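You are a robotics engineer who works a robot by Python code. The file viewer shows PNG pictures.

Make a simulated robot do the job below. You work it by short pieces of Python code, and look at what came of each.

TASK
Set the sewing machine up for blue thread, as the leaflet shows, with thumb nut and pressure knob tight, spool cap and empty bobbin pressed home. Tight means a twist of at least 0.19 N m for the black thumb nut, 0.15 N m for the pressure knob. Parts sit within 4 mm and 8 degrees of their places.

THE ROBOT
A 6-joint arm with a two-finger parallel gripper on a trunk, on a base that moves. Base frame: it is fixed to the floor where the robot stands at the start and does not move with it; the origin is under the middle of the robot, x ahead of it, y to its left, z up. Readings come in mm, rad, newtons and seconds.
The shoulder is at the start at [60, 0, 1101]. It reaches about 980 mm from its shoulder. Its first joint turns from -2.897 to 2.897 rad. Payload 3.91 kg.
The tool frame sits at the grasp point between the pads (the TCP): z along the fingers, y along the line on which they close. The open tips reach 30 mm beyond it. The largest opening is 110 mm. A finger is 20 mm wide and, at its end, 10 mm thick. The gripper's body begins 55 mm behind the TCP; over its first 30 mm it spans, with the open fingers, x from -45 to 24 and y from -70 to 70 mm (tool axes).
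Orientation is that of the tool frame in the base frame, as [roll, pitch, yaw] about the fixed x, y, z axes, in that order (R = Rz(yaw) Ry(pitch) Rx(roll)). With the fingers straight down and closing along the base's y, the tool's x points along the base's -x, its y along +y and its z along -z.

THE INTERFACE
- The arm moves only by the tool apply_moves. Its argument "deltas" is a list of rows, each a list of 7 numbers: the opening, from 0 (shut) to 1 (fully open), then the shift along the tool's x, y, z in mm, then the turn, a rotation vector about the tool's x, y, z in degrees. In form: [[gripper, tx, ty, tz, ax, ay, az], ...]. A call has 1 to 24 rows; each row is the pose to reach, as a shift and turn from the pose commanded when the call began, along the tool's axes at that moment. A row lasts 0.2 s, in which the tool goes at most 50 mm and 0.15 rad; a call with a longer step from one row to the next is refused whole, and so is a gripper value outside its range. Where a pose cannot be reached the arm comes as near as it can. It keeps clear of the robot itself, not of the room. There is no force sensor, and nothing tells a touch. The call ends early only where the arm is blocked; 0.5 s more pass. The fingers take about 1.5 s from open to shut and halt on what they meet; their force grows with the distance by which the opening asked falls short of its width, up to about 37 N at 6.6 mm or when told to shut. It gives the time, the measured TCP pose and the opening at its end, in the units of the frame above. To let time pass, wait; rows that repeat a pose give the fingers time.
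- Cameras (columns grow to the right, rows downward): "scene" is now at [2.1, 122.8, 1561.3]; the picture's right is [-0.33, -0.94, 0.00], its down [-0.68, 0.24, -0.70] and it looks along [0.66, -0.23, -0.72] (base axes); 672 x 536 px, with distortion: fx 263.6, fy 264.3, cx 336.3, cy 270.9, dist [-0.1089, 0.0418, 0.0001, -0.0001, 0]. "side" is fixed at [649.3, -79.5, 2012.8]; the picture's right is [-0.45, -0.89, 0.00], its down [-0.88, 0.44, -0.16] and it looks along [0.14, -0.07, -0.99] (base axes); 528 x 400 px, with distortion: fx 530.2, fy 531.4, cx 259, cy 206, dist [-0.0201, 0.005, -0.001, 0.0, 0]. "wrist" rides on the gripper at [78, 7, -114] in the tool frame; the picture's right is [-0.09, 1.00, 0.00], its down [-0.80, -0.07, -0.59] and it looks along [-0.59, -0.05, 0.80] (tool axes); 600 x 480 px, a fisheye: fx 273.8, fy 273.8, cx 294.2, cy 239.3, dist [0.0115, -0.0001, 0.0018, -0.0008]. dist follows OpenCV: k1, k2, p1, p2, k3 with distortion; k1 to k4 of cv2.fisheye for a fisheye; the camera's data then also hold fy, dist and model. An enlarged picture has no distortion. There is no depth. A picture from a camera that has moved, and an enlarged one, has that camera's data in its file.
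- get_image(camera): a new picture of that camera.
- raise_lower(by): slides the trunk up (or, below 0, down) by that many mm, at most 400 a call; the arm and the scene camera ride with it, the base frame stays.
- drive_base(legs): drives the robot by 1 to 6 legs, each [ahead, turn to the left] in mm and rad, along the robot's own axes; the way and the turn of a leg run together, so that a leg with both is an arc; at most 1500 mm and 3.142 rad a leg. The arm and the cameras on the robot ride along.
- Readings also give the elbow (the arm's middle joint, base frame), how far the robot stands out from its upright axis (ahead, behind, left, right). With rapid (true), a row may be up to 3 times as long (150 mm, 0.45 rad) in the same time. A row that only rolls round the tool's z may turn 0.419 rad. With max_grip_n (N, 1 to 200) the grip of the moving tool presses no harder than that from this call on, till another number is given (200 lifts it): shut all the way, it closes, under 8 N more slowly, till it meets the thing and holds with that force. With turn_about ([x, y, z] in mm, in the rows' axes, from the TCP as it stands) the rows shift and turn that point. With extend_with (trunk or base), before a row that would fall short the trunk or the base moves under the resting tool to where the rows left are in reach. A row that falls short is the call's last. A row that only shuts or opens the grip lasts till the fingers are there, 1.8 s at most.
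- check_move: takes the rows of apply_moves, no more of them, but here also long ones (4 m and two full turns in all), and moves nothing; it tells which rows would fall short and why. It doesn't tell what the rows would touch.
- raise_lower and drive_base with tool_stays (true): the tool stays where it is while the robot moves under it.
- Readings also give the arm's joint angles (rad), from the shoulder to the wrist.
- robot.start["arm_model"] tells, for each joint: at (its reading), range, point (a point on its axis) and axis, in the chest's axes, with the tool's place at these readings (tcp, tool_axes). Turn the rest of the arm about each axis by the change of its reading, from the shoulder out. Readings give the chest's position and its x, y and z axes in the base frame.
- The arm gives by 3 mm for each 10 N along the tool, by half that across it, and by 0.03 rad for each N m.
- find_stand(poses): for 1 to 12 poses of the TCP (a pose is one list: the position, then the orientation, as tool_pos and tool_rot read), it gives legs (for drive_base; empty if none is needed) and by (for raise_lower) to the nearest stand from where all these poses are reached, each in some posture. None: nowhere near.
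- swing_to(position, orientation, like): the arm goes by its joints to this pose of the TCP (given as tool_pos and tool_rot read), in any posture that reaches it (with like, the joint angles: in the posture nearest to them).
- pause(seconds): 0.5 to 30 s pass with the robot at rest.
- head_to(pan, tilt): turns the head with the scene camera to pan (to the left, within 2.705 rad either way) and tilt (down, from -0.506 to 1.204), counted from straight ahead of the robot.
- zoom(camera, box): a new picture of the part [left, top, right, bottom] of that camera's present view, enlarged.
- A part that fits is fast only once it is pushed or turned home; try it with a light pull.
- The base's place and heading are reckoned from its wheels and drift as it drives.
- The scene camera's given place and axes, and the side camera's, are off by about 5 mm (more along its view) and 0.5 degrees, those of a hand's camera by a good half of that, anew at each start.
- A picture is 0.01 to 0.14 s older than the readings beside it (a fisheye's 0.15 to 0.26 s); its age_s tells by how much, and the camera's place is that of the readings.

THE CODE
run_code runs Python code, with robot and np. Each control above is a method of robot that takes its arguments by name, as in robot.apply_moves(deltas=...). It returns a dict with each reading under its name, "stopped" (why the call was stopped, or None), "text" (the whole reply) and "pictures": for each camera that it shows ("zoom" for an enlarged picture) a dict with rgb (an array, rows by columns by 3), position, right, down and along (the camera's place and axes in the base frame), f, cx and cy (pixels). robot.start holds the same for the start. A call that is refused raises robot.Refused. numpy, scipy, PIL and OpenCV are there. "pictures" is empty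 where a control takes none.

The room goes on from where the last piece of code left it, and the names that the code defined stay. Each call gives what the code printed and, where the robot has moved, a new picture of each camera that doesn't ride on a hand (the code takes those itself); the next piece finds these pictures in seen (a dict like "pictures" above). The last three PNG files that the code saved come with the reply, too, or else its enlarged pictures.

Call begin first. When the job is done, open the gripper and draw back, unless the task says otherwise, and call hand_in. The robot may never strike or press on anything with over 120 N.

Request:
begin()

```text
The code runs in /workdir/runs/start0.
t: 0.0
tool_pos: [360.2, -321.1, 1201.9]
tool_rot: [3.14, 0.001, -3.14]
width: 110.1
joint angles: [0.819, 0.101, 0.0, 1.813, 0.0, 1.227, -0.819]
elbow: [113.6, -57.8, 1491.3]
trunk travel left (down, up): [-526.0, 84.0]
robot x, y, heading: [-1.0, 0.2, -0.001]
stands out: [415.0, 260.0, 263.0, 391.0]
chest position: [0.5, -0.3, 1101.6]
chest axes: [[1.0, 0.0, 0.0], [0.0, 1.0, 0.0], [0.0, 0.0, 1.0]]
head pan, tilt: [-0.333, 0.801]
at 0 s; pictures: scene, side
```

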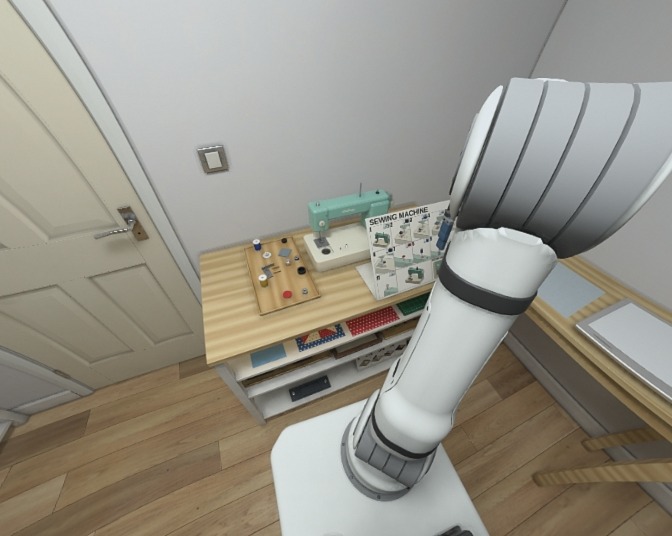

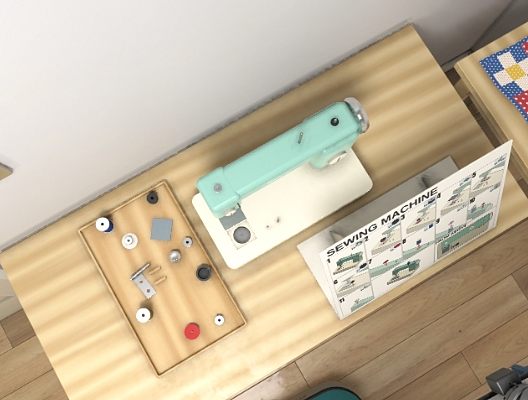

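```python
from PIL import Image
import cv2, time
def save(p,name): Image.fromarray(p['rgb']).save(name)
print(robot.start.keys())
print(robot.start['arm_model'])
r=robot.zoom(camera='scene',box=[360,195,460,305]); save(r['pictures']['zoom'],'a.png'); print(r['text'])
r=robot.zoom(camera='side',box=[310,130,520,330]); save(r['pictures']['zoom'],'b.png')
r=robot.zoom(camera='side',box=[70,170,270,380]); save(r['pictures']['zoom'],'c.png')
print({k:v for k,v in r['pictures']['zoom'].items() if k!='rgb'})
```

```text
dict_keys(['stopped', 'text', 't', 'tool_pos', 'tool_rot', 'width', 'joint angles', 'elbow', 'trunk travel left (down, up)', 'robot x, y, heading', 'stands out', 'chest position', 'chest axes', 'head pan, tilt', 'pictures', 'arm_model'])
{'at': [0.81873, 0.10123, 0.0, 1.81375, -0.00017, 1.22679, -0.81873], 'range': [[-2.86234, 2.86234], [-1.46608, 2.05949], [0.0, 0.0], [0.03491, 2.56563], [-2.86234, 2.86234], [-2.00713, 2.00713], [-3.00197, 3.00197]], 'point': [[60.0, 0.0, -159.8], [59.9, 0.0, 0.2], [68.2, -8.8, 119.5], [113.2, -57.0, 394.3], [198.1, -147.7, 389.9], [359.9, -320.7, 305.1], [359.9, -320.7, 235.1]], 'axis': [[0.0, 0.0, -1.0], [0.7303, 0.6831, 0.0], [0.0, 0.0, 0.0], [0.7303, 0.6831, 0.0], [0.6431, -0.6875, -0.3373], [0.7303, 0.6832, -0.0001], [0.0, 0.0, -1.0]], 'slides': [False, False, False, False, False, False, False], 'tcp': [359.9, -320.7, 100.1], 'tool_axes': [[-1.0, 0.0001, 0.0], [0.0001, 1.0, 0.0], [0.0, 0.0, -1.0]]}
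4.76 times; it has an f, cx and cy of its own
{'position': array([ 649.3,  -79.5, 2012.8]), 'right': array([-0.4476, -0.8942,  0.    ]), 'down': array([-0.8832,  0.4421, -0.1566]), 'along': array([ 0.14  , -0.0701, -0.9877]), 'f': 1005.4, 'cx': 433.6, 'cy': 68.0, 'age_s': 0.109}
at 0 s; pictures: a.png, b.png, c.png
```

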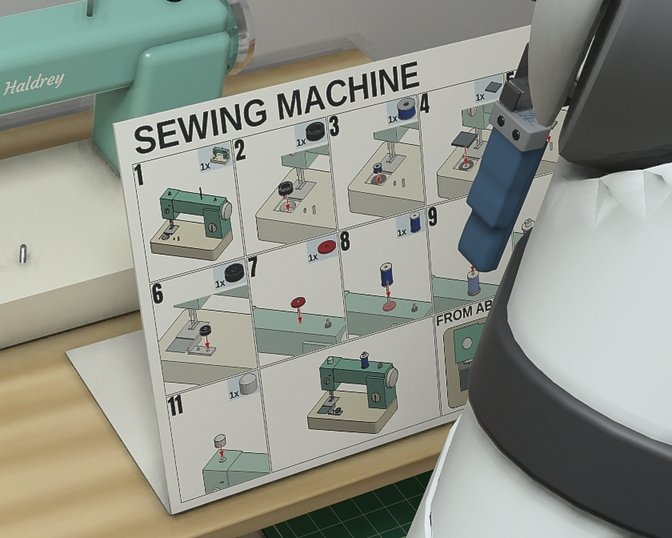

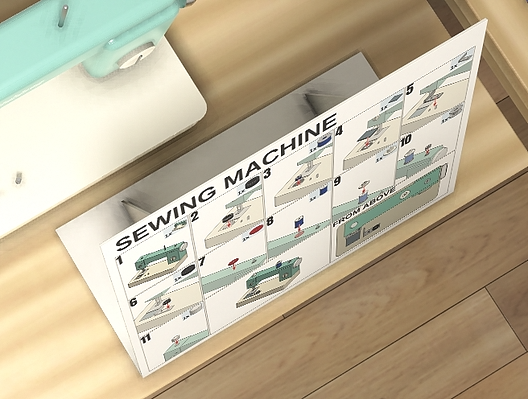

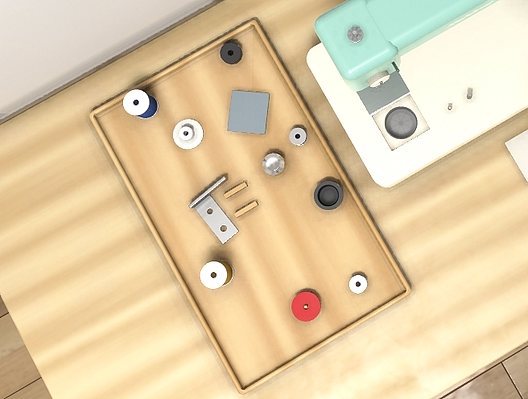

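```python
from scipy.spatial.transform import Rotation as Rot
np.set_printoptions(precision=2,suppress=True,linewidth=150)
P0=robot.start['pictures']
for k in P0: print(k,{a:b for a,b in P0[k].items() if a!='rgb'})
def ray(p,uv):
    uv=np.array(uv,float)
    f=p['f']; fy=p.get('fy',f)
    K=np.array([[f,0,p['cx']],[0,fy,p['cy']],[0,0,1]])
    if 'dist' in p:
        if 'fish' in str(p.get('model')):
            n=cv2.fisheye.undistortPoints(uv.reshape(1,1,2),K,np.array(p['dist'],float)).ravel()
        else:
            n=cv2.undistortPointsIter(uv.reshape(1,1,2),K,np.array(p['dist'],float),None,None,(3,100,1e-9)).ravel()
    else: n=np.array([(uv[0]-p['cx'])/f,(uv[1]-p['cy'])/fy])
    d=n[0]*np.array(p['right'])+n[1]*np.array(p['down'])+np.array(p['along'])
    return np.array(p['position'],float),d/np.linalg.norm(d)
def onz(p,uv,z):
    o,d=ray(p,uv); return o+d*(z-o[2])/d[2]
def tri(*obs):
    A=np.zeros((3,3));b=np.zeros(3);L=[]
    for p,uv in obs:
        o,d=ray(p,uv);M=np.eye(3)-np.outer(d,d);A+=M;b+=M@o;L.append((M,o))
    x=np.linalg.solve(A,b)
    return x,np.array([np.linalg.norm(M@(x-o)) for M,o in L])
def proj(p,X):
    X=np.atleast_2d(np.array(X,float))-np.array(p['position'])
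    c=np.stack([X@np.array(p['right']),X@np.array(p['down']),X@np.array(p['along'])],1)
    f=p['f']; fy=p.get('fy',f)
    K=np.array([[f,0,p['cx']],[0,fy,p['cy']],[0,0,1]])
    if 'dist' in p:
        if 'fish' in str(p.get('model')):
            return cv2.fisheye.projectPoints(c.reshape(-1,1,3),np.zeros(3),np.zeros(3),K,np.array(p['dist'],float))[0].reshape(-1,2)
        return cv2.projectPoints(c,np.zeros(3),np.zeros(3),K,np.array(p['dist'],float))[0].reshape(-1,2)
    return np.stack([c[:,0]/c[:,2]*f+p['cx'],c[:,1]/c[:,2]*fy+p['cy']],1)
S,D=P0['scene'],P0['side']
for n,a,b in [('red',(287,294),(191.5,331)),('blue',(256.5,242),(102,224)),('yellow',(263,278),(143,315)),('case',(301,270),(204,272)),('leafTL',(364,219),(319,253)),('leafBL',(378,300),(341,319)),('pin',(360.5,184),(301,133)),('press',(318,204),(217,187))]:
    print(n,*tri((S,a),(D,b)))
```

```text
scene {'position': array([   2.1,  122.8, 1561.3]), 'right': array([-0.33, -0.94,  0.  ]), 'down': array([-0.68,  0.24, -0.7 ]), 'along': array([ 0.66, -0.23, -0.72]), 'f': 263.6, 'cx': 336.3, 'cy': 270.9, 'fy': 264.3, 'dist': array([-0.11,  0.04,  0.  , -0.  ,  0.  ]), 'model': 'radial', 'age_s': 0.104}
wrist {'position': array([ 282.9, -313.9, 1315.5]), 'right': array([ 0.09,  1.  , -0.  ]), 'down': array([ 0.8 , -0.07,  0.59]), 'along': array([ 0.59, -0.05, -0.8 ]), 'f': 273.8, 'cx': 294.2, 'cy': 239.3, 'fy': 273.8, 'dist': array([ 0.01, -0.  ,  0.  , -0.  ]), 'model': 'fisheye', 'age_s': 0.177}
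side {'position': array([ 649.3,  -79.5, 2012.8]), 'right': array([-0.45, -0.89,  0.  ]), 'down': array([-0.88,  0.44, -0.16]), 'along': array([ 0.14, -0.07, -0.99]), 'f': 530.2, 'cx': 259.0, 'cy': 206.0, 'fy': 531.4, 'dist': array([-0.02,  0.01, -0.  ,  0.  ,  0.  ]), 'model': 'radial', 'age_s': 0.109}
red [636.28  94.25 811.72] [0.05 0.05]
blue [934.38 165.08 844.27] [2.75 2.75]
yellow [713.7  167.02 844.36] [1.94 1.94]
case [741.24  14.59 808.95] [1.25 1.25]
leafTL [ 660.51 -204.38 1055.73] [1.56 1.56]
leafBL [ 509.9  -214.85  799.76] [0.64 0.64]
pin [ 870.43 -277.67 1066.04] [0.57 0.57]
press [ 858.01  -97.06 1019.46] [2.42 2.42]
at 0 s; pictures: none, as the robot has not moved
```

```python
r=robot.get_image(camera='wrist'); save(r['pictures']['wrist'],'a.png')
r=robot.zoom(camera='wrist',box=[200,140,420,320]); save(r['pictures']['zoom'],'b.png')
```

```text
at 0 s; pictures: a.png, b.png
```

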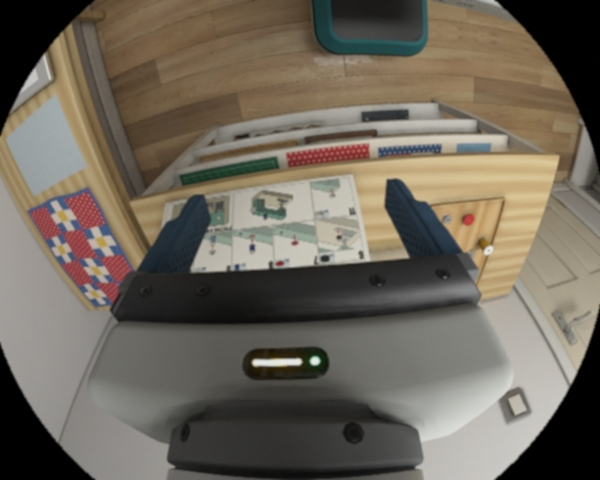

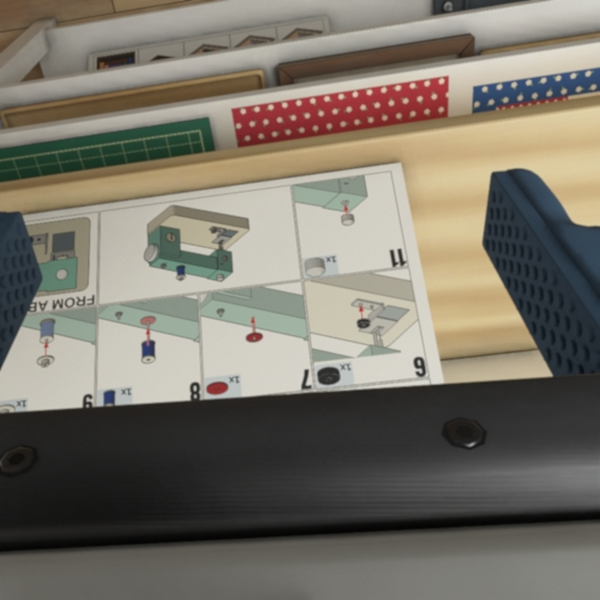

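```python
class St: pass
st=St(); st.r=robot.start; st.g=1.0
def RPY(r): return Rot.from_euler('xyz',r).as_matrix()
def pose(r=None):
    r=r or st.r
    return np.array(r['tool_pos'],float),RPY(r['tool_rot'])
st.p,st.R=pose()   # commanded pose estimate
RD=np.diag([-1.,1,-1])
def Rz(d): return Rot.from_euler('z',d,degrees=True).as_matrix()
def Ry(d): return Rot.from_euler('y',d,degrees=True).as_matrix()
def Rx(d): return Rot.from_euler('x',d,degrees=True).as_matrix()
def row(p,R,g):
    return [float(g)]+list(map(float,st.R.T@(p-st.p)))+list(map(float,np.degrees(Rot.from_matrix(st.R.T@R).as_rotvec())))
def interp(p0,R0,p1,R1,step,ang):
    rv=Rot.from_matrix(R0.T@R1).as_rotvec()
    n=max(1,int(np.ceil(max(np.linalg.norm(p1-p0)/step,np.linalg.norm(rv)/ang))))
    return [(p0+(p1-p0)*i/n,R0@Rot.from_rotvec(rv*i/n).as_matrix()) for i in range(1,n+1)]
def report(tag=''):
    p,R=pose()
    print(tag,'t',st.r['t'],'pos',p,'err',p-st.p,'rerr',np.degrees(Rot.from_matrix(R@st.R.T).as_rotvec()),'w',st.r['width'],'stop',st.r['stopped'])
def run(poses,g=None,quiet=False,**kw):
    if g is None: g=st.g
    for i in range(0,len(poses),24):
        ch=poses[i:i+24]
        r=robot.apply_moves(deltas=[row(p,R,g) for p,R in ch],**kw)
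        st.r=r; st.g=g
        if r['stopped']:
            print('STOPPED',r['text']); st.p,st.R=pose(); raise RuntimeError('stopped')
        st.p,st.R=ch[-1][0].copy(),ch[-1][1].copy()
    if not quiet: report()
    return r
def go(p=None,R=None,g=None,step=40,ang=0.13,quiet=False,**kw):
    p=st.p if p is None else np.array(p,float); R=st.R if R is None else R
    return run(interp(st.p,st.R,p,R,step,ang),g,quiet,**kw)
def chk(p,R):
    r=robot.check_move(deltas=[row(np.array(p,float),R,st.g)]); print(r['text']); return r
def snap(cam='wrist',name=None,box=None):
    if box is None: p=robot.get_image(camera=cam)['pictures'][cam]
    else: p=robot.zoom(camera=cam,box=[int(round(b)) for b in box])['pictures']['zoom']
    if name: save(p,name)
    return p
R1=Ry(-45)@RD
print(R1)
chk([400,-400,1120],R1)
```

```text
[[-0.71  0.    0.71]
 [ 0.    1.    0.  ]
 [-0.71  0.   -0.71]]
every row is in reach
at 0 s; pictures: scene, side
```

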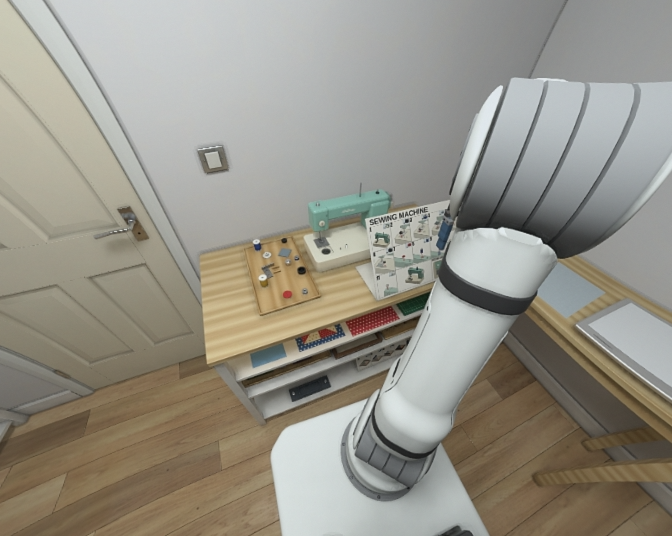

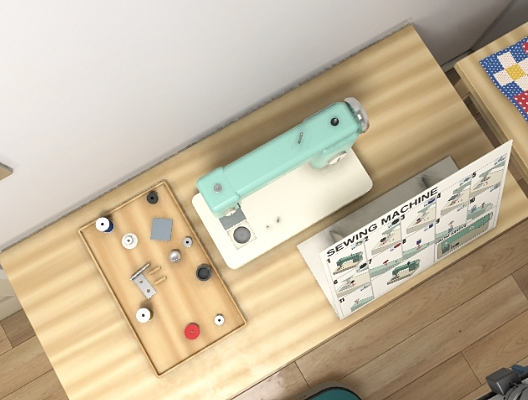

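```python
go([430,-400,1110],R1)
w=snap('wrist','a.png')
```

```text
t 1.9 pos [ 429.9 -401.3 1107.7] err [-0.1 -1.3 -2.3] rerr [-0.02  0.37 -0.06] w 110.1 stop None
at 2 s; pictures: scene, side, a.png
```

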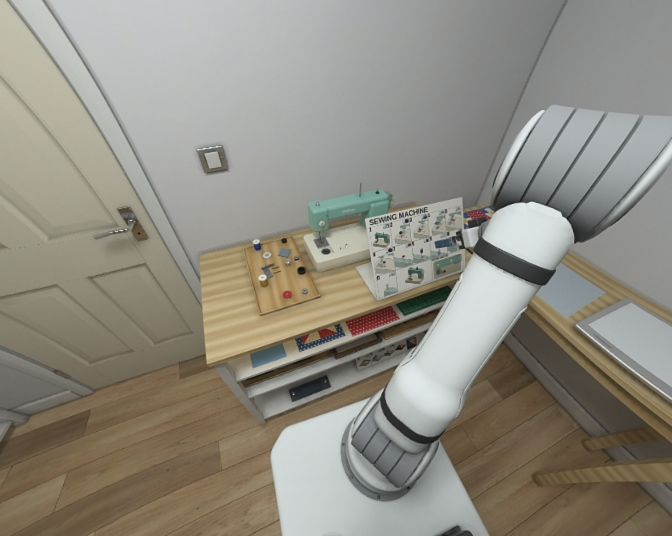

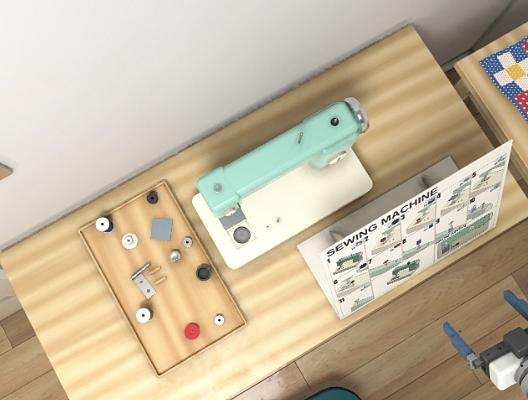

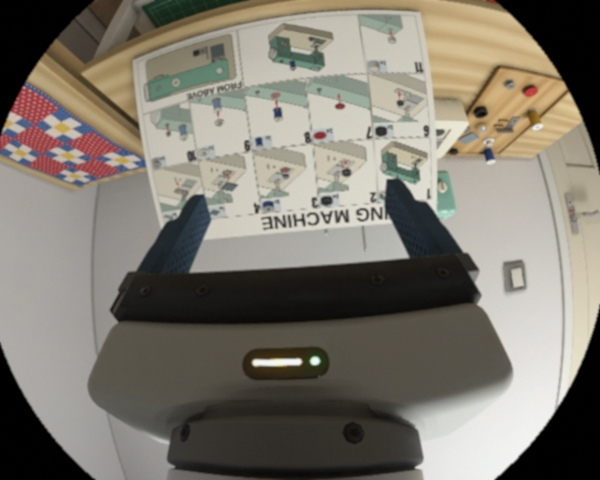

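```python
go([430,-400,1135],R1)
def zs(box,name,cam='wrist',flip=True,s=1.5):
    p=snap(cam,None,box)
    im=Image.fromarray(p['rgb'])
    if flip: im=im.rotate(180)
    im=im.resize((int(im.width*s),int(im.height*s)),Image.LANCZOS); im.save(name)
    return p
zs([290,105,440,215],'a.png');zs([200,115,320,215],'b.png');zs([135,115,255,215],'c.png')
```

```text
t 2.6 pos [ 430.5 -401.4 1133. ] err [ 0.5 -1.4 -2. ] rerr [-0.15  0.37 -0.24] w 110.1 stop None
at 3 s; pictures: scene, side, a.png, b.png, c.png
```

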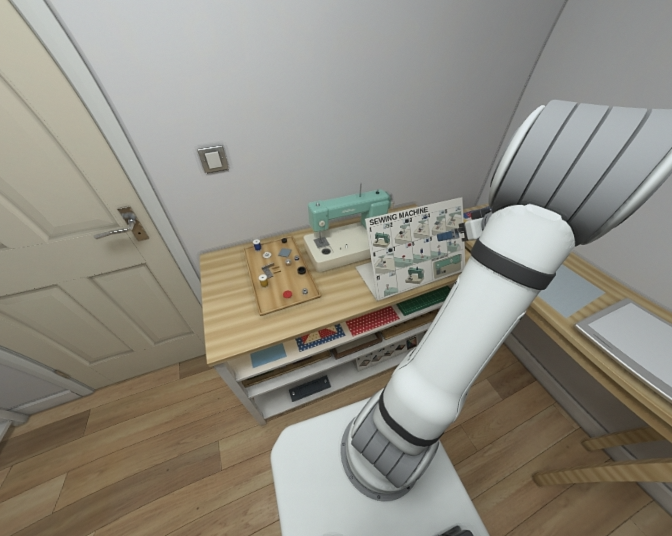

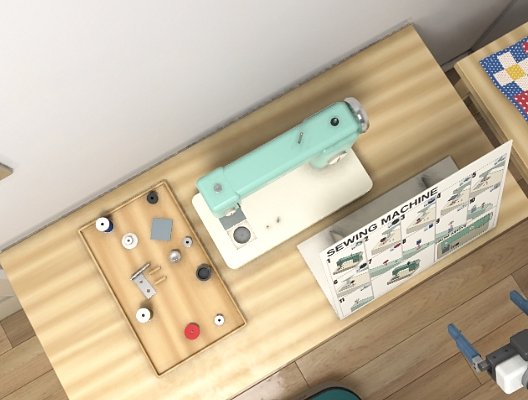

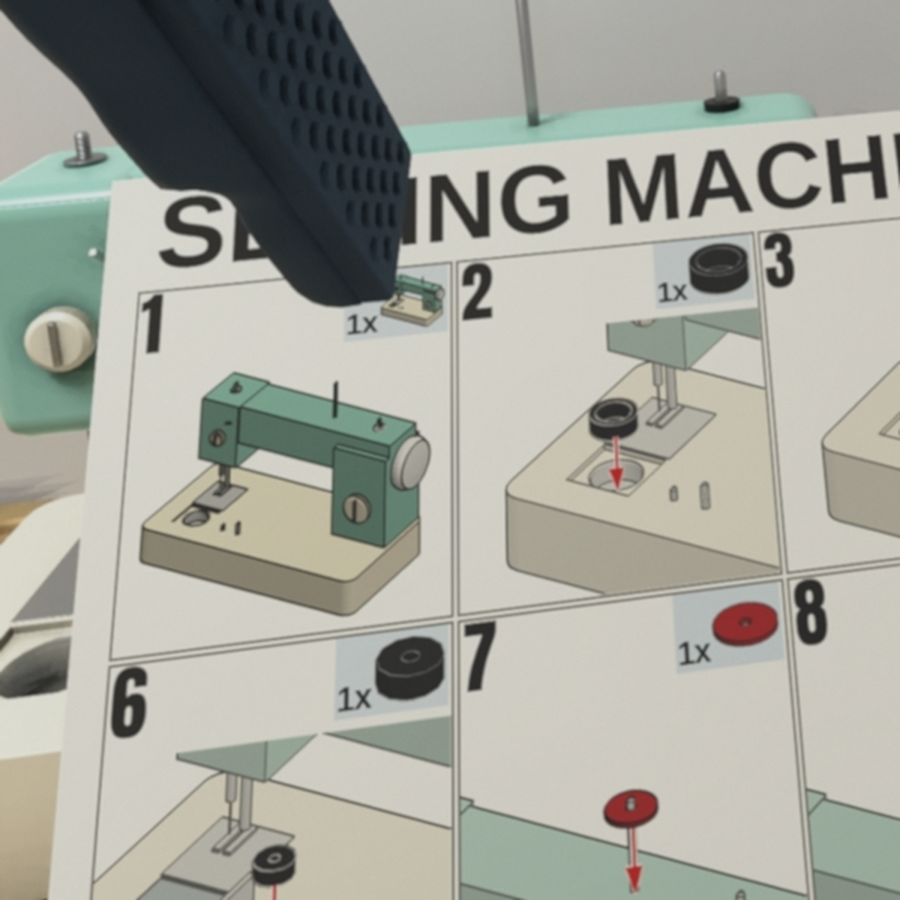

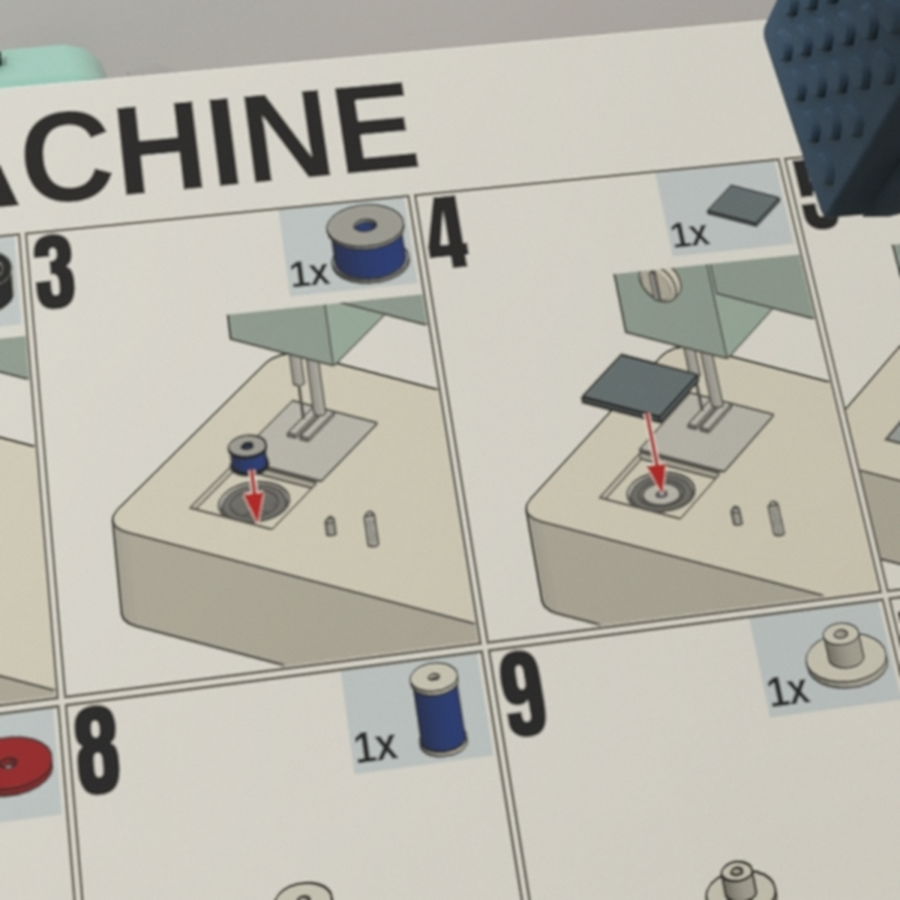

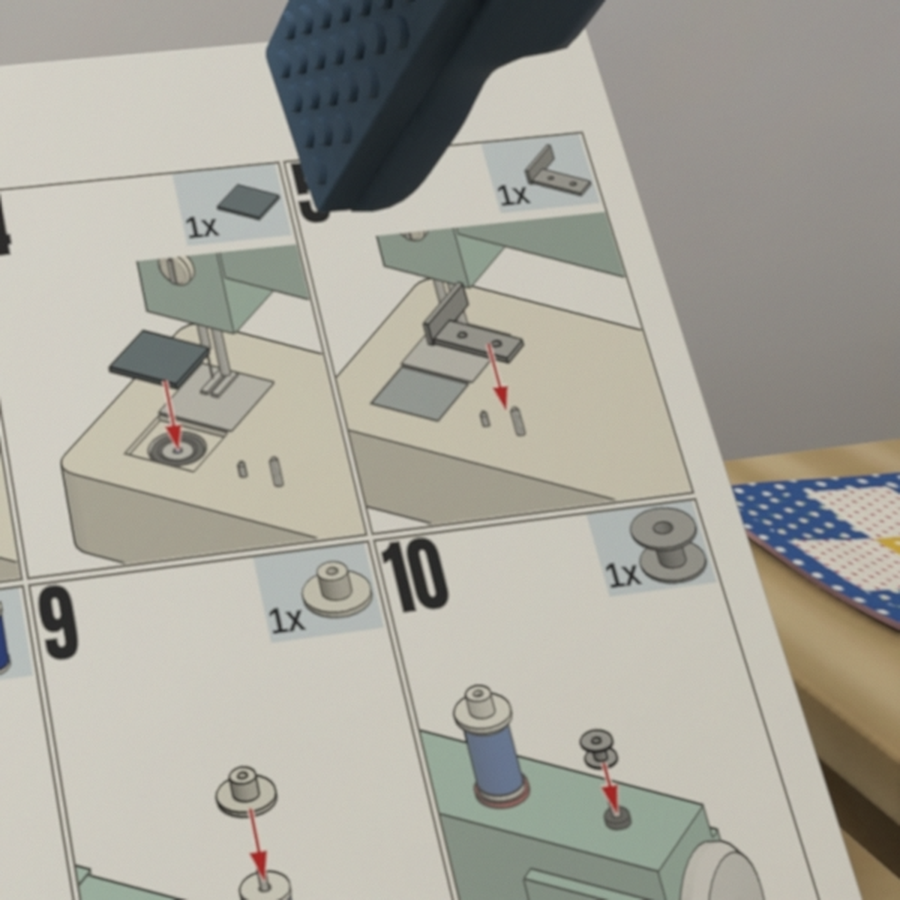

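```python
zs([310,15,435,135],'a.png');zs([225,15,365,135],'b.png');zs([135,35,255,115],'c.png')
```

```text
at 3 s; pictures: a.png, b.png, c.png
```

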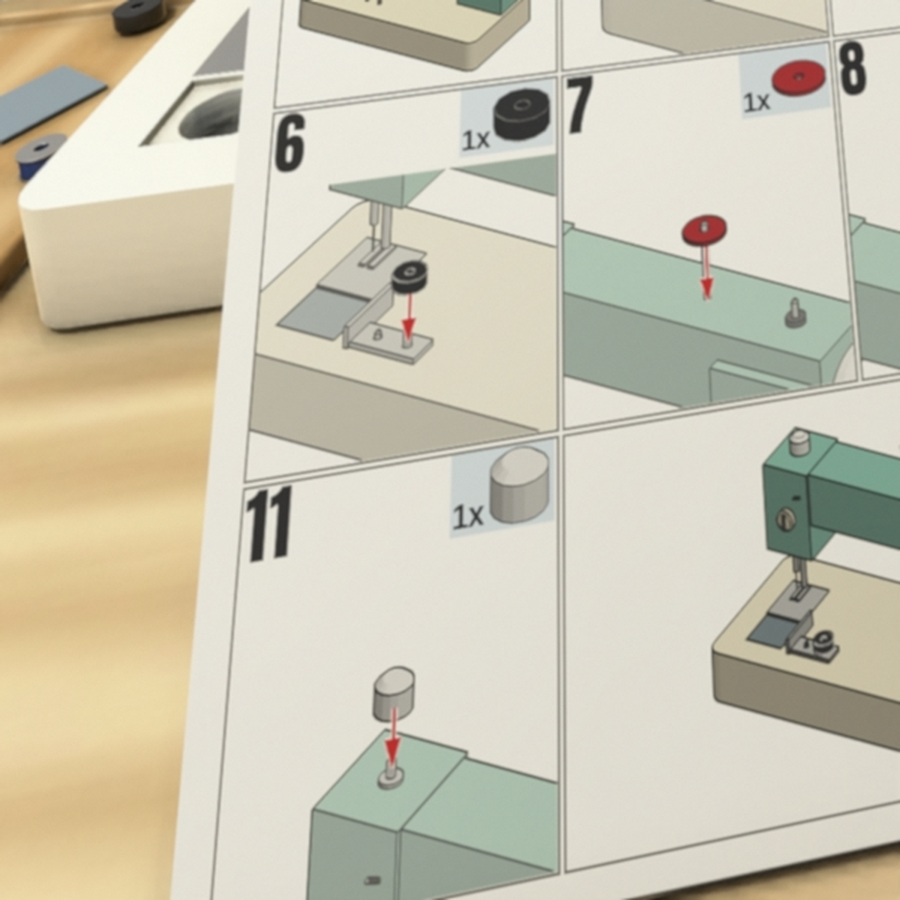

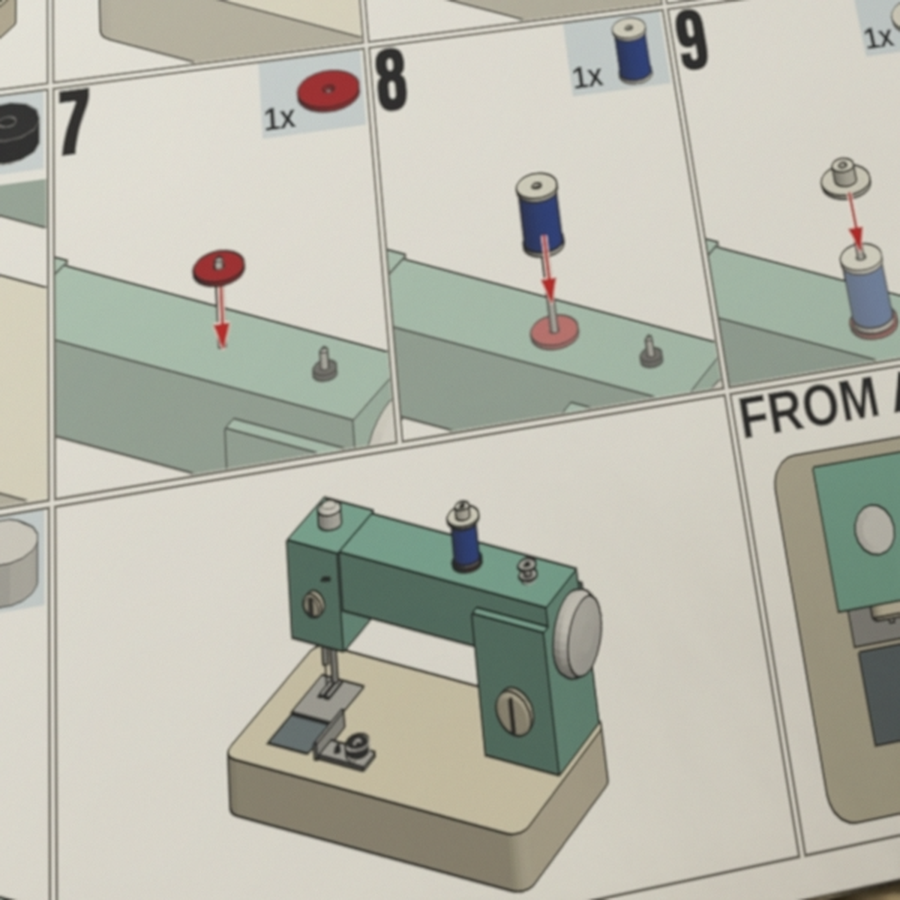

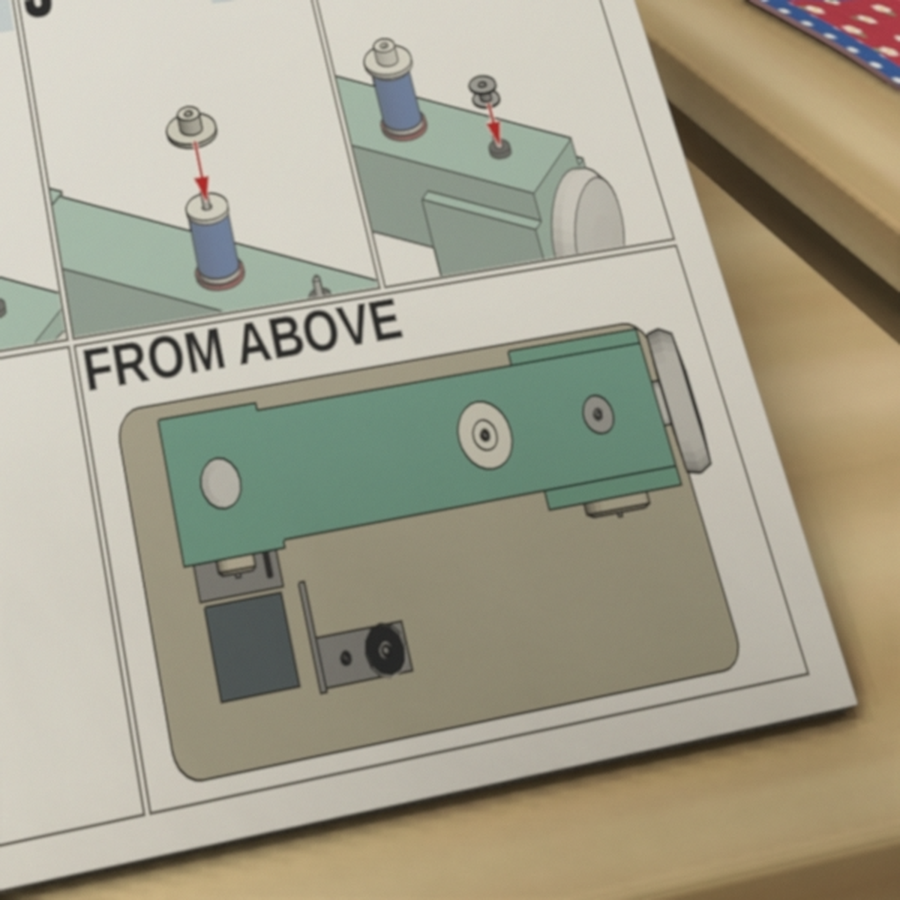

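```python
D=seen['side']; S=seen['scene']
for uv in [(293,362),(230,397),(400,303),(520,232)]: print(onz(D,uv,800))
print(onz(S,(207,364),800), onz(S,(199,253),800))
for uv in [(335,388),(310,398),(365,398)]: print('base',onz(D,uv,300))
for uv in [(271,460),(290,428),(360,402)]: print('base',onz(S,uv,300),onz(S,uv,900))
print(st.r['text'])
rot=[np.pi,0,np.pi]
r=robot.find_stand(poses=[[935,165,850]+rot,[870,-350,1120]+rot,[870,-280,1200]+rot,[630,30,830]+rot,[760,-100,900]+rot]); print(r['text'])
zs([180,80,390,280],'a.png','side',False,1.7)
zs([295,175,400,280],'b.png','scene',False,1.4)
zs([235,225,335,320],'c.png','scene',False,1.4)
```

```text
[474.8 -76.5 800. ]
[470.37  81.32 800.  ]
[ 481.02 -351.01  800.  ]
[ 496.97 -677.16  800.  ]
[453.08 387.95 800.  ] [1002.54  420.59  800.  ]
base [ 274.33 -156.33  300.  ]
base [282.72 -73.04 300.  ]
base [ 205.9  -225.67  300.  ]
base [236.06 322.16 300.  ] [124.86 227.18 900.  ]
base [329.41 221.49 300.  ] [173.8 174.4 900. ]
base [ 333.14 -106.93  300.  ] [175.76   2.21 900.  ]
t: 2.6
tool_pos: [430.5, -401.4, 1133.0]
tool_rot: [-3.138, 0.779, 3.14]
width: 110.1
joint angles: [1.054, 0.272, 0.0, 1.958, 1.052, 0.777, -1.791]
elbow: [133.9, -123.7, 1476.8]
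joints allow a turn about the tool's z of: [4.712, -1.222]
trunk travel left (down, up): [-526.0, 84.0]
robot x, y, heading: [-1.0, 0.2, -0.001]
stands out: [459.0, 260.0, 263.0, 471.0]
chest position: [0.6, -0.5, 1101.6]
chest axes: [[1.0, 0.0, -0.0002], [0.0, 1.0, 0.0002], [0.0002, -0.0002, 1.0]]
head pan, tilt: [-0.333, 0.801]
legs: None
by: None
at 3 s; pictures: scene, side, a.png, b.png, c.png
```

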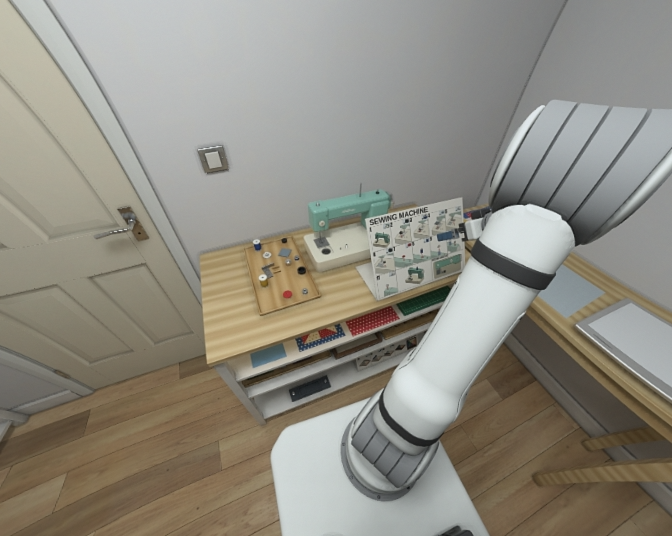

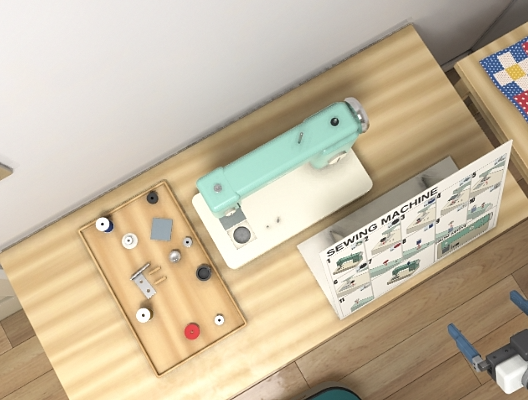

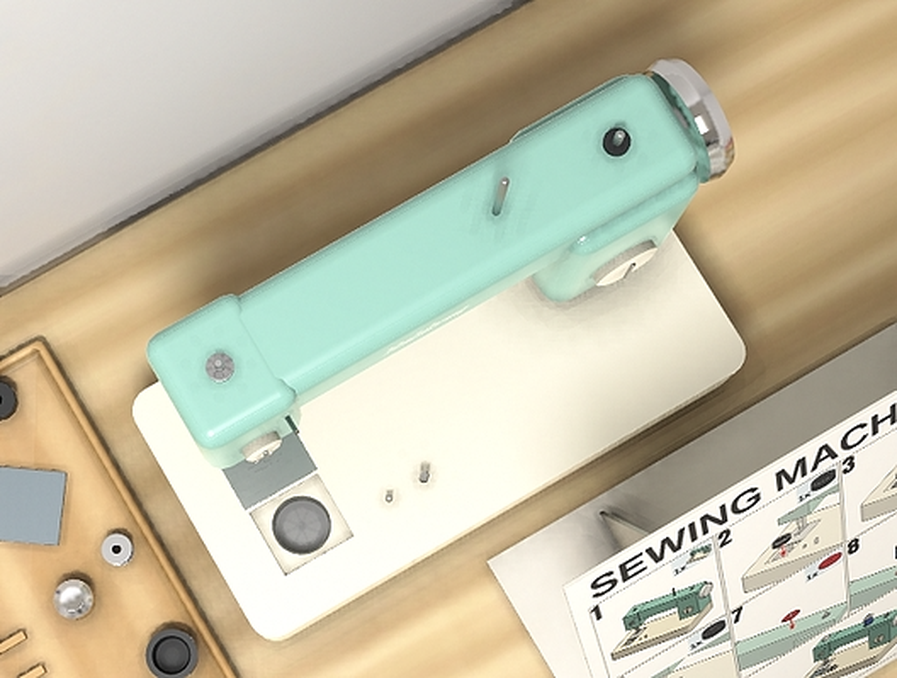

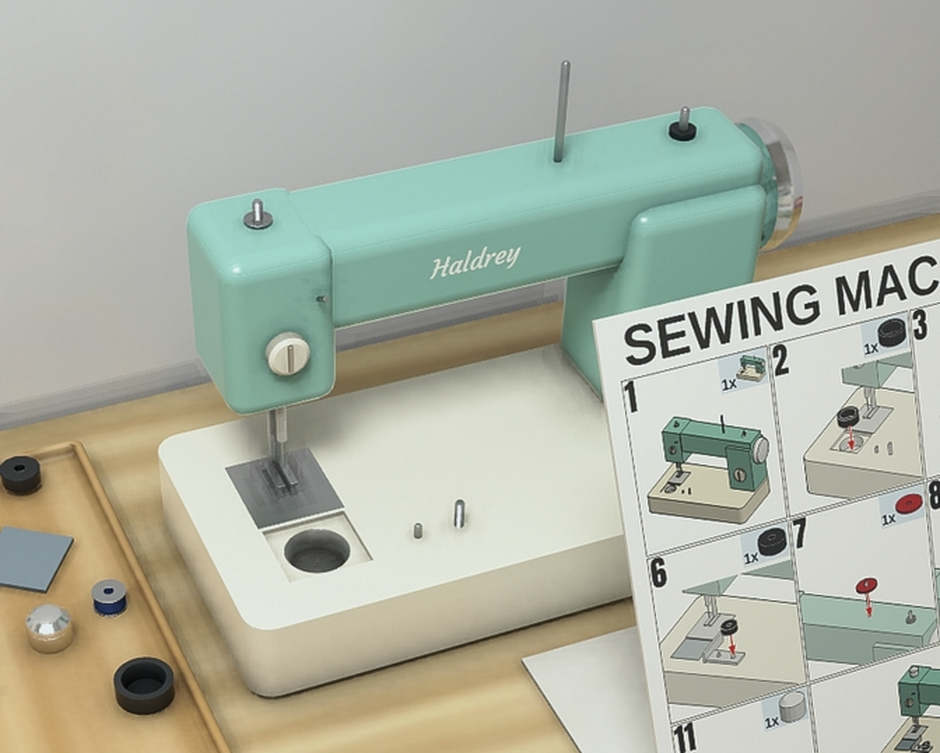

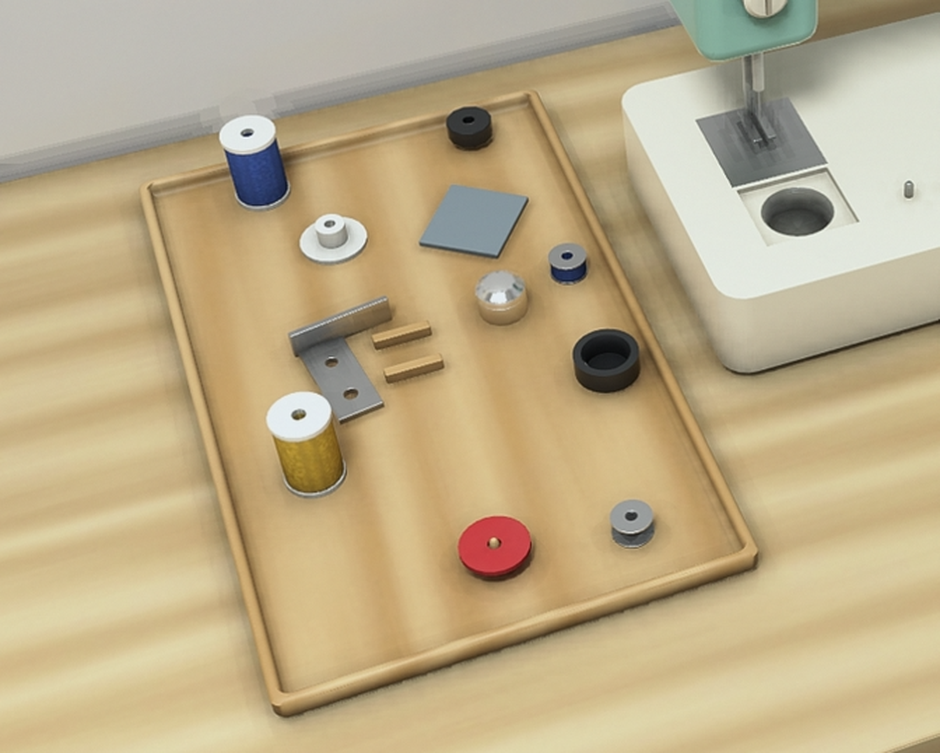

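```python
go([330,-380,1200],RD)
go([130,-420,1200],Rz(-40)@RD)
print(st.r['text'])
```

```text
t 4.5 pos [ 327.7 -380.3 1199.5] err [-2.3 -0.3 -0.5] rerr [-0.38  0.   -0.32] w 110.1 stop None
 t 6.2 pos [ 127.2 -420.3 1200.1] err [-2.8 -0.3  0.1] rerr [ 0.01 -0.31 -0.26] w 110.1 stop None
t: 6.2
tool_pos: [127.2, -420.3, 1200.1]
tool_rot: [3.138, 0.004, 2.439]
width: 110.1
joint angles: [1.415, 0.07, 0.0, 1.854, 0.005, 1.218, -0.716]
elbow: [70.4, -63.8, 1497.8]
joints allow a turn about the tool's z of: [3.665, -2.269]
trunk travel left (down, up): [-526.0, 84.0]
robot x, y, heading: [-1.0, 0.2, -0.001]
stands out: [260.0, 260.0, 263.0, 481.0]
chest position: [0.7, -0.4, 1101.6]
chest axes: [[1.0, 0.0, -0.0002], [0.0, 1.0, 0.0002], [0.0002, -0.0002, 1.0]]
head pan, tilt: [-0.333, 0.801]
at 6 s; pictures: scene, side
```

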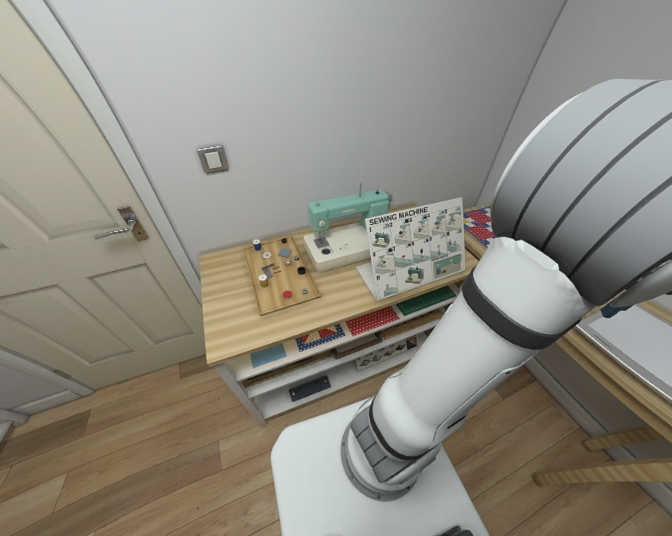

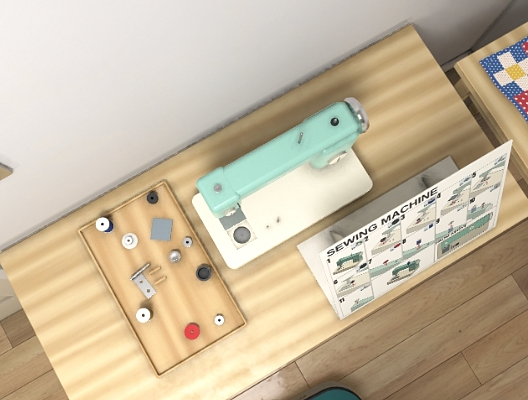

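```python
r=robot.drive_base(legs=[[0,-0.6],[80,0],[0,0.6],[110,0]]); st.r=r; print(r['text']); st.p,st.R=pose()
```

```text
t: 11.9
tool_pos: [311.3, -459.5, 1201.4]
tool_rot: [3.141, -0.002, 2.454]
width: 110.1
joint angles: [1.408, 0.07, 0.0, 1.852, -0.002, 1.22, -0.71]
elbow: [250.6, -107.0, 1497.7]
trunk travel left (down, up): [-526.0, 84.0]
robot x, y, heading: [179.7, -39.3, 0.01]
stands out: [260.0, 260.0, 263.0, 481.0]
chest position: [178.6, -42.0, 1101.1]
chest axes: [[0.9999, 0.0114, 0.0003], [-0.0114, 0.9999, 0.0], [-0.0003, 0.0, 1.0]]
head pan, tilt: [-0.333, 0.801]
at 12 s; pictures: scene, side
```

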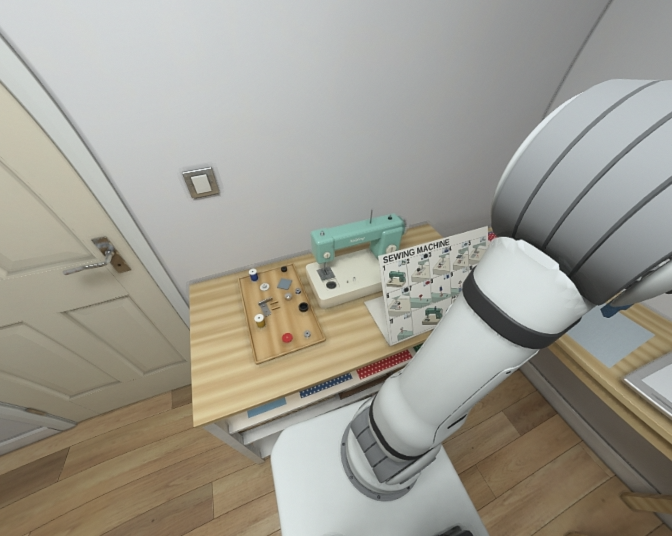

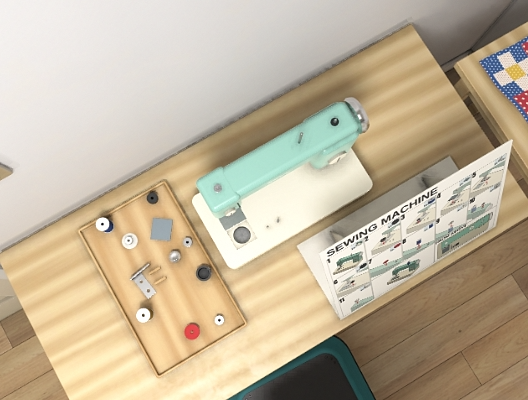

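```python
ref={}
ref['side_tray']=snap('side',None,[70,170,270,380]); ref['side_all']=snap('side')
ref['scene_tray']=zs([228,255,338,365],'b.png','scene',False,1.4)
go([480,-380,1220],RD)
go([620,0,1200],RD)
go([760,70,1000],RD)
print(st.r['text'])
w=snap('wrist','a.png')
print({k:v for k,v in w.items() if k!='rgb'})
```

```text
t 13.6 pos [ 480.4 -379.9 1218.6] err [ 0.4  0.1 -1.4] rerr [0.15 0.23 0.26] w 110.1 stop None
 t 16.3 pos [ 619.6    0.6 1199.2] err [-0.4  0.6 -0.8] rerr [0.03 0.06 0.09] w 110.1 stop None
 t 18.2 pos [761.3  69.8 996.9] err [ 1.3 -0.2 -3.1] rerr [0.15 0.17 0.09] w 110.1 stop None
t: 18.2
tool_pos: [761.3, 69.8, 996.9]
tool_rot: [3.139, -0.003, -3.14]
width: 110.1
joint angles: [-0.195, 0.536, 0.0, 1.784, 0.002, 0.824, 0.202]
elbow: [476.3, 8.5, 1426.2]
joints allow a turn about the tool's z of: [2.793, -3.142]
trunk travel left (down, up): [-526.0, 84.0]
robot x, y, heading: [179.6, -39.3, 0.01]
stands out: [635.0, 260.0, 263.0, 263.0]
chest position: [178.5, -42.1, 1101.2]
chest axes: [[0.9999, 0.0115, 0.0003], [-0.0115, 0.9999, 0.0001], [-0.0003, -0.0001, 1.0]]
head pan, tilt: [-0.333, 0.801]
{'position': array([ 681.9,   76.6, 1111.6]), 'right': array([ 0.09,  1.  , -0.  ]), 'down': array([ 0.8 , -0.07,  0.59]), 'along': array([ 0.59, -0.05, -0.81]), 'f': 273.8, 'cx': 294.2, 'cy': 239.3, 'fy': 273.8, 'dist': array([ 0.01, -0.  ,  0.  , -0.  ]), 'model': 'fisheye', 'age_s': 0.203}
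at 18 s; pictures: scene, side, b.png, a.png
```

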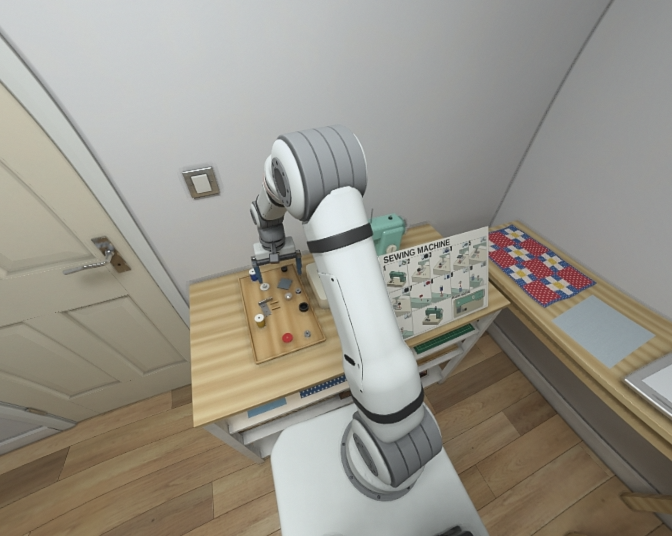

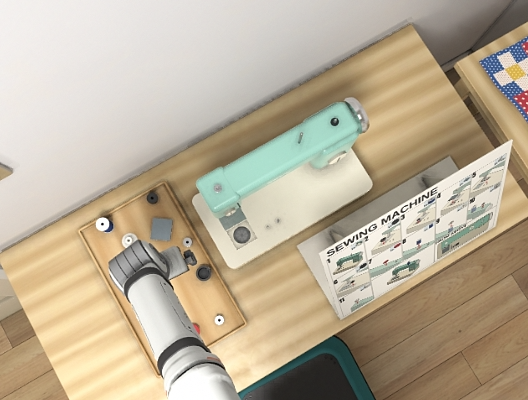

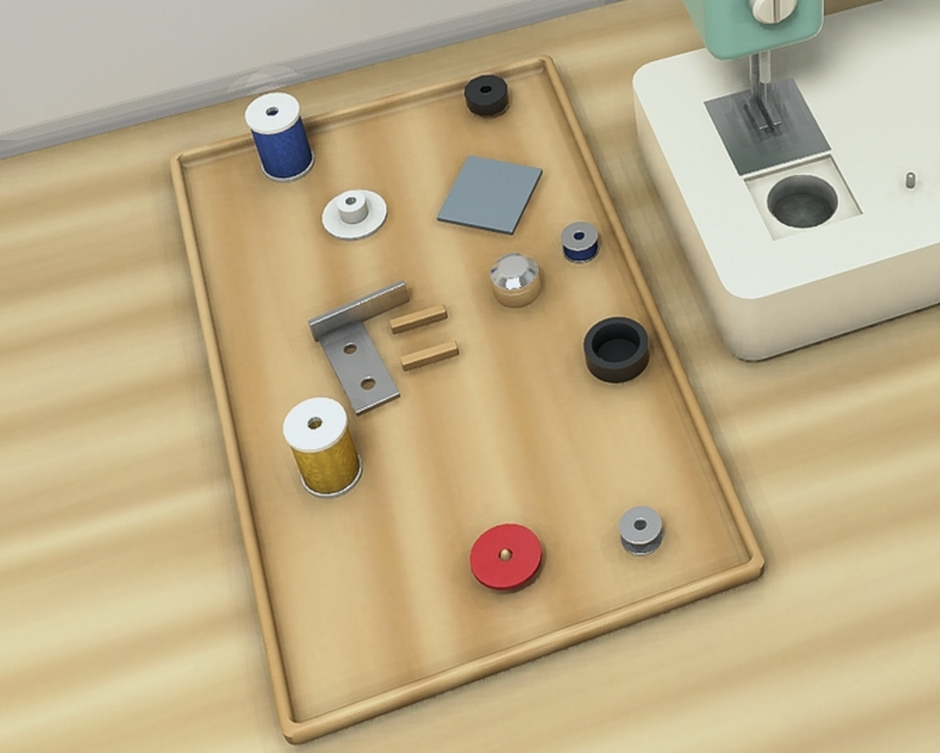

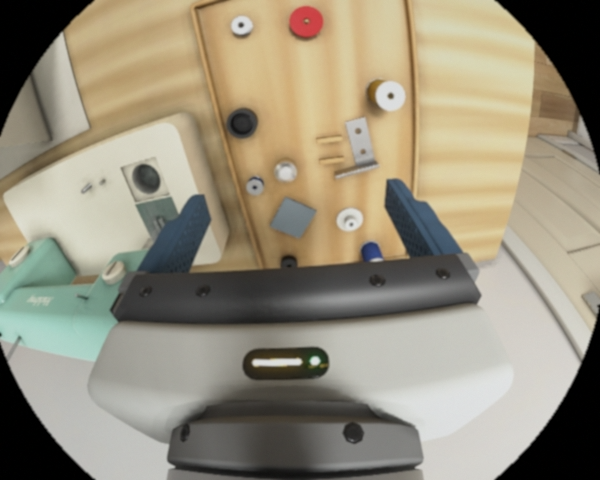

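```python
def camtool(w,r):
    p,R=pose(r); C=np.stack([w['right'],w['down'],w['along']],1)
    return R.T@(w['position']-p), R.T@C
for i in range(4):
    st.r=robot.pause(seconds=0.5); report()
    r=robot.get_image(camera='wrist'); w=r['pictures']['wrist']; print(list(r.keys()) if i==0 else '', w['position'],w['along']*100)
print(repr(st.r['tool_rot']),repr(st.r['tool_pos']))
np.set_printoptions(precision=4)
print(camtool(w,st.r))
np.set_printoptions(precision=2)
z=zs([215,100,385,260],'a.png',flip=False)
print({k:v for k,v in z.items() if k!='rgb'})
z=zs([60,130,200,250],'b.png',flip=False)
```

```text
t 18.7 pos [761.5  69.8 997.1] err [ 1.5 -0.2 -2.9] rerr [ 0.15 -0.06  0.09] w 110.1 stop None
['stopped', 'text', 'taken', 'pictures'] [ 681.9   76.5 1111.7] [ 59.09  -5.01 -80.52]
 t 19.2 pos [761.4  69.7 997.1] err [ 1.4 -0.3 -2.9] rerr [0.15 0.06 0.09] w 110.1 stop None
 [ 681.9   76.5 1111.7] [ 59.09  -5.01 -80.52]
 t 19.7 pos [761.4  69.7 997.1] err [ 1.4 -0.3 -2.9] rerr [0.15 0.06 0.09] w 110.1 stop None
 [ 681.9   76.5 1111.7] [ 59.08  -5.01 -80.52]
 t 20.2 pos [761.4  69.7 997.1] err [ 1.4 -0.3 -2.9] rerr [0.15 0.06 0.09] w 110.1 stop None
 [ 681.9   76.5 1111.7] [ 59.08  -5.01 -80.52]
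[3.139, -0.001, -3.14] [761.4, 69.7, 997.1]
(array([  79.6036,    7.2235, -114.5021]), array([[-0.0871, -0.8016, -0.5915],
       [ 0.9963, -0.069 , -0.0531],
       [ 0.0017, -0.5939,  0.8045]]))
{'position': array([ 681.9,   76.5, 1111.7]), 'right': array([0.09, 1.  , 0.  ]), 'down': array([ 0.8 , -0.07,  0.59]), 'along': array([ 0.59, -0.05, -0.81]), 'f': 853.4, 'cx': 277.9, 'cy': 513.5, 'age_s': 0.202}
at 20 s; pictures: scene, side, a.png, b.png
```

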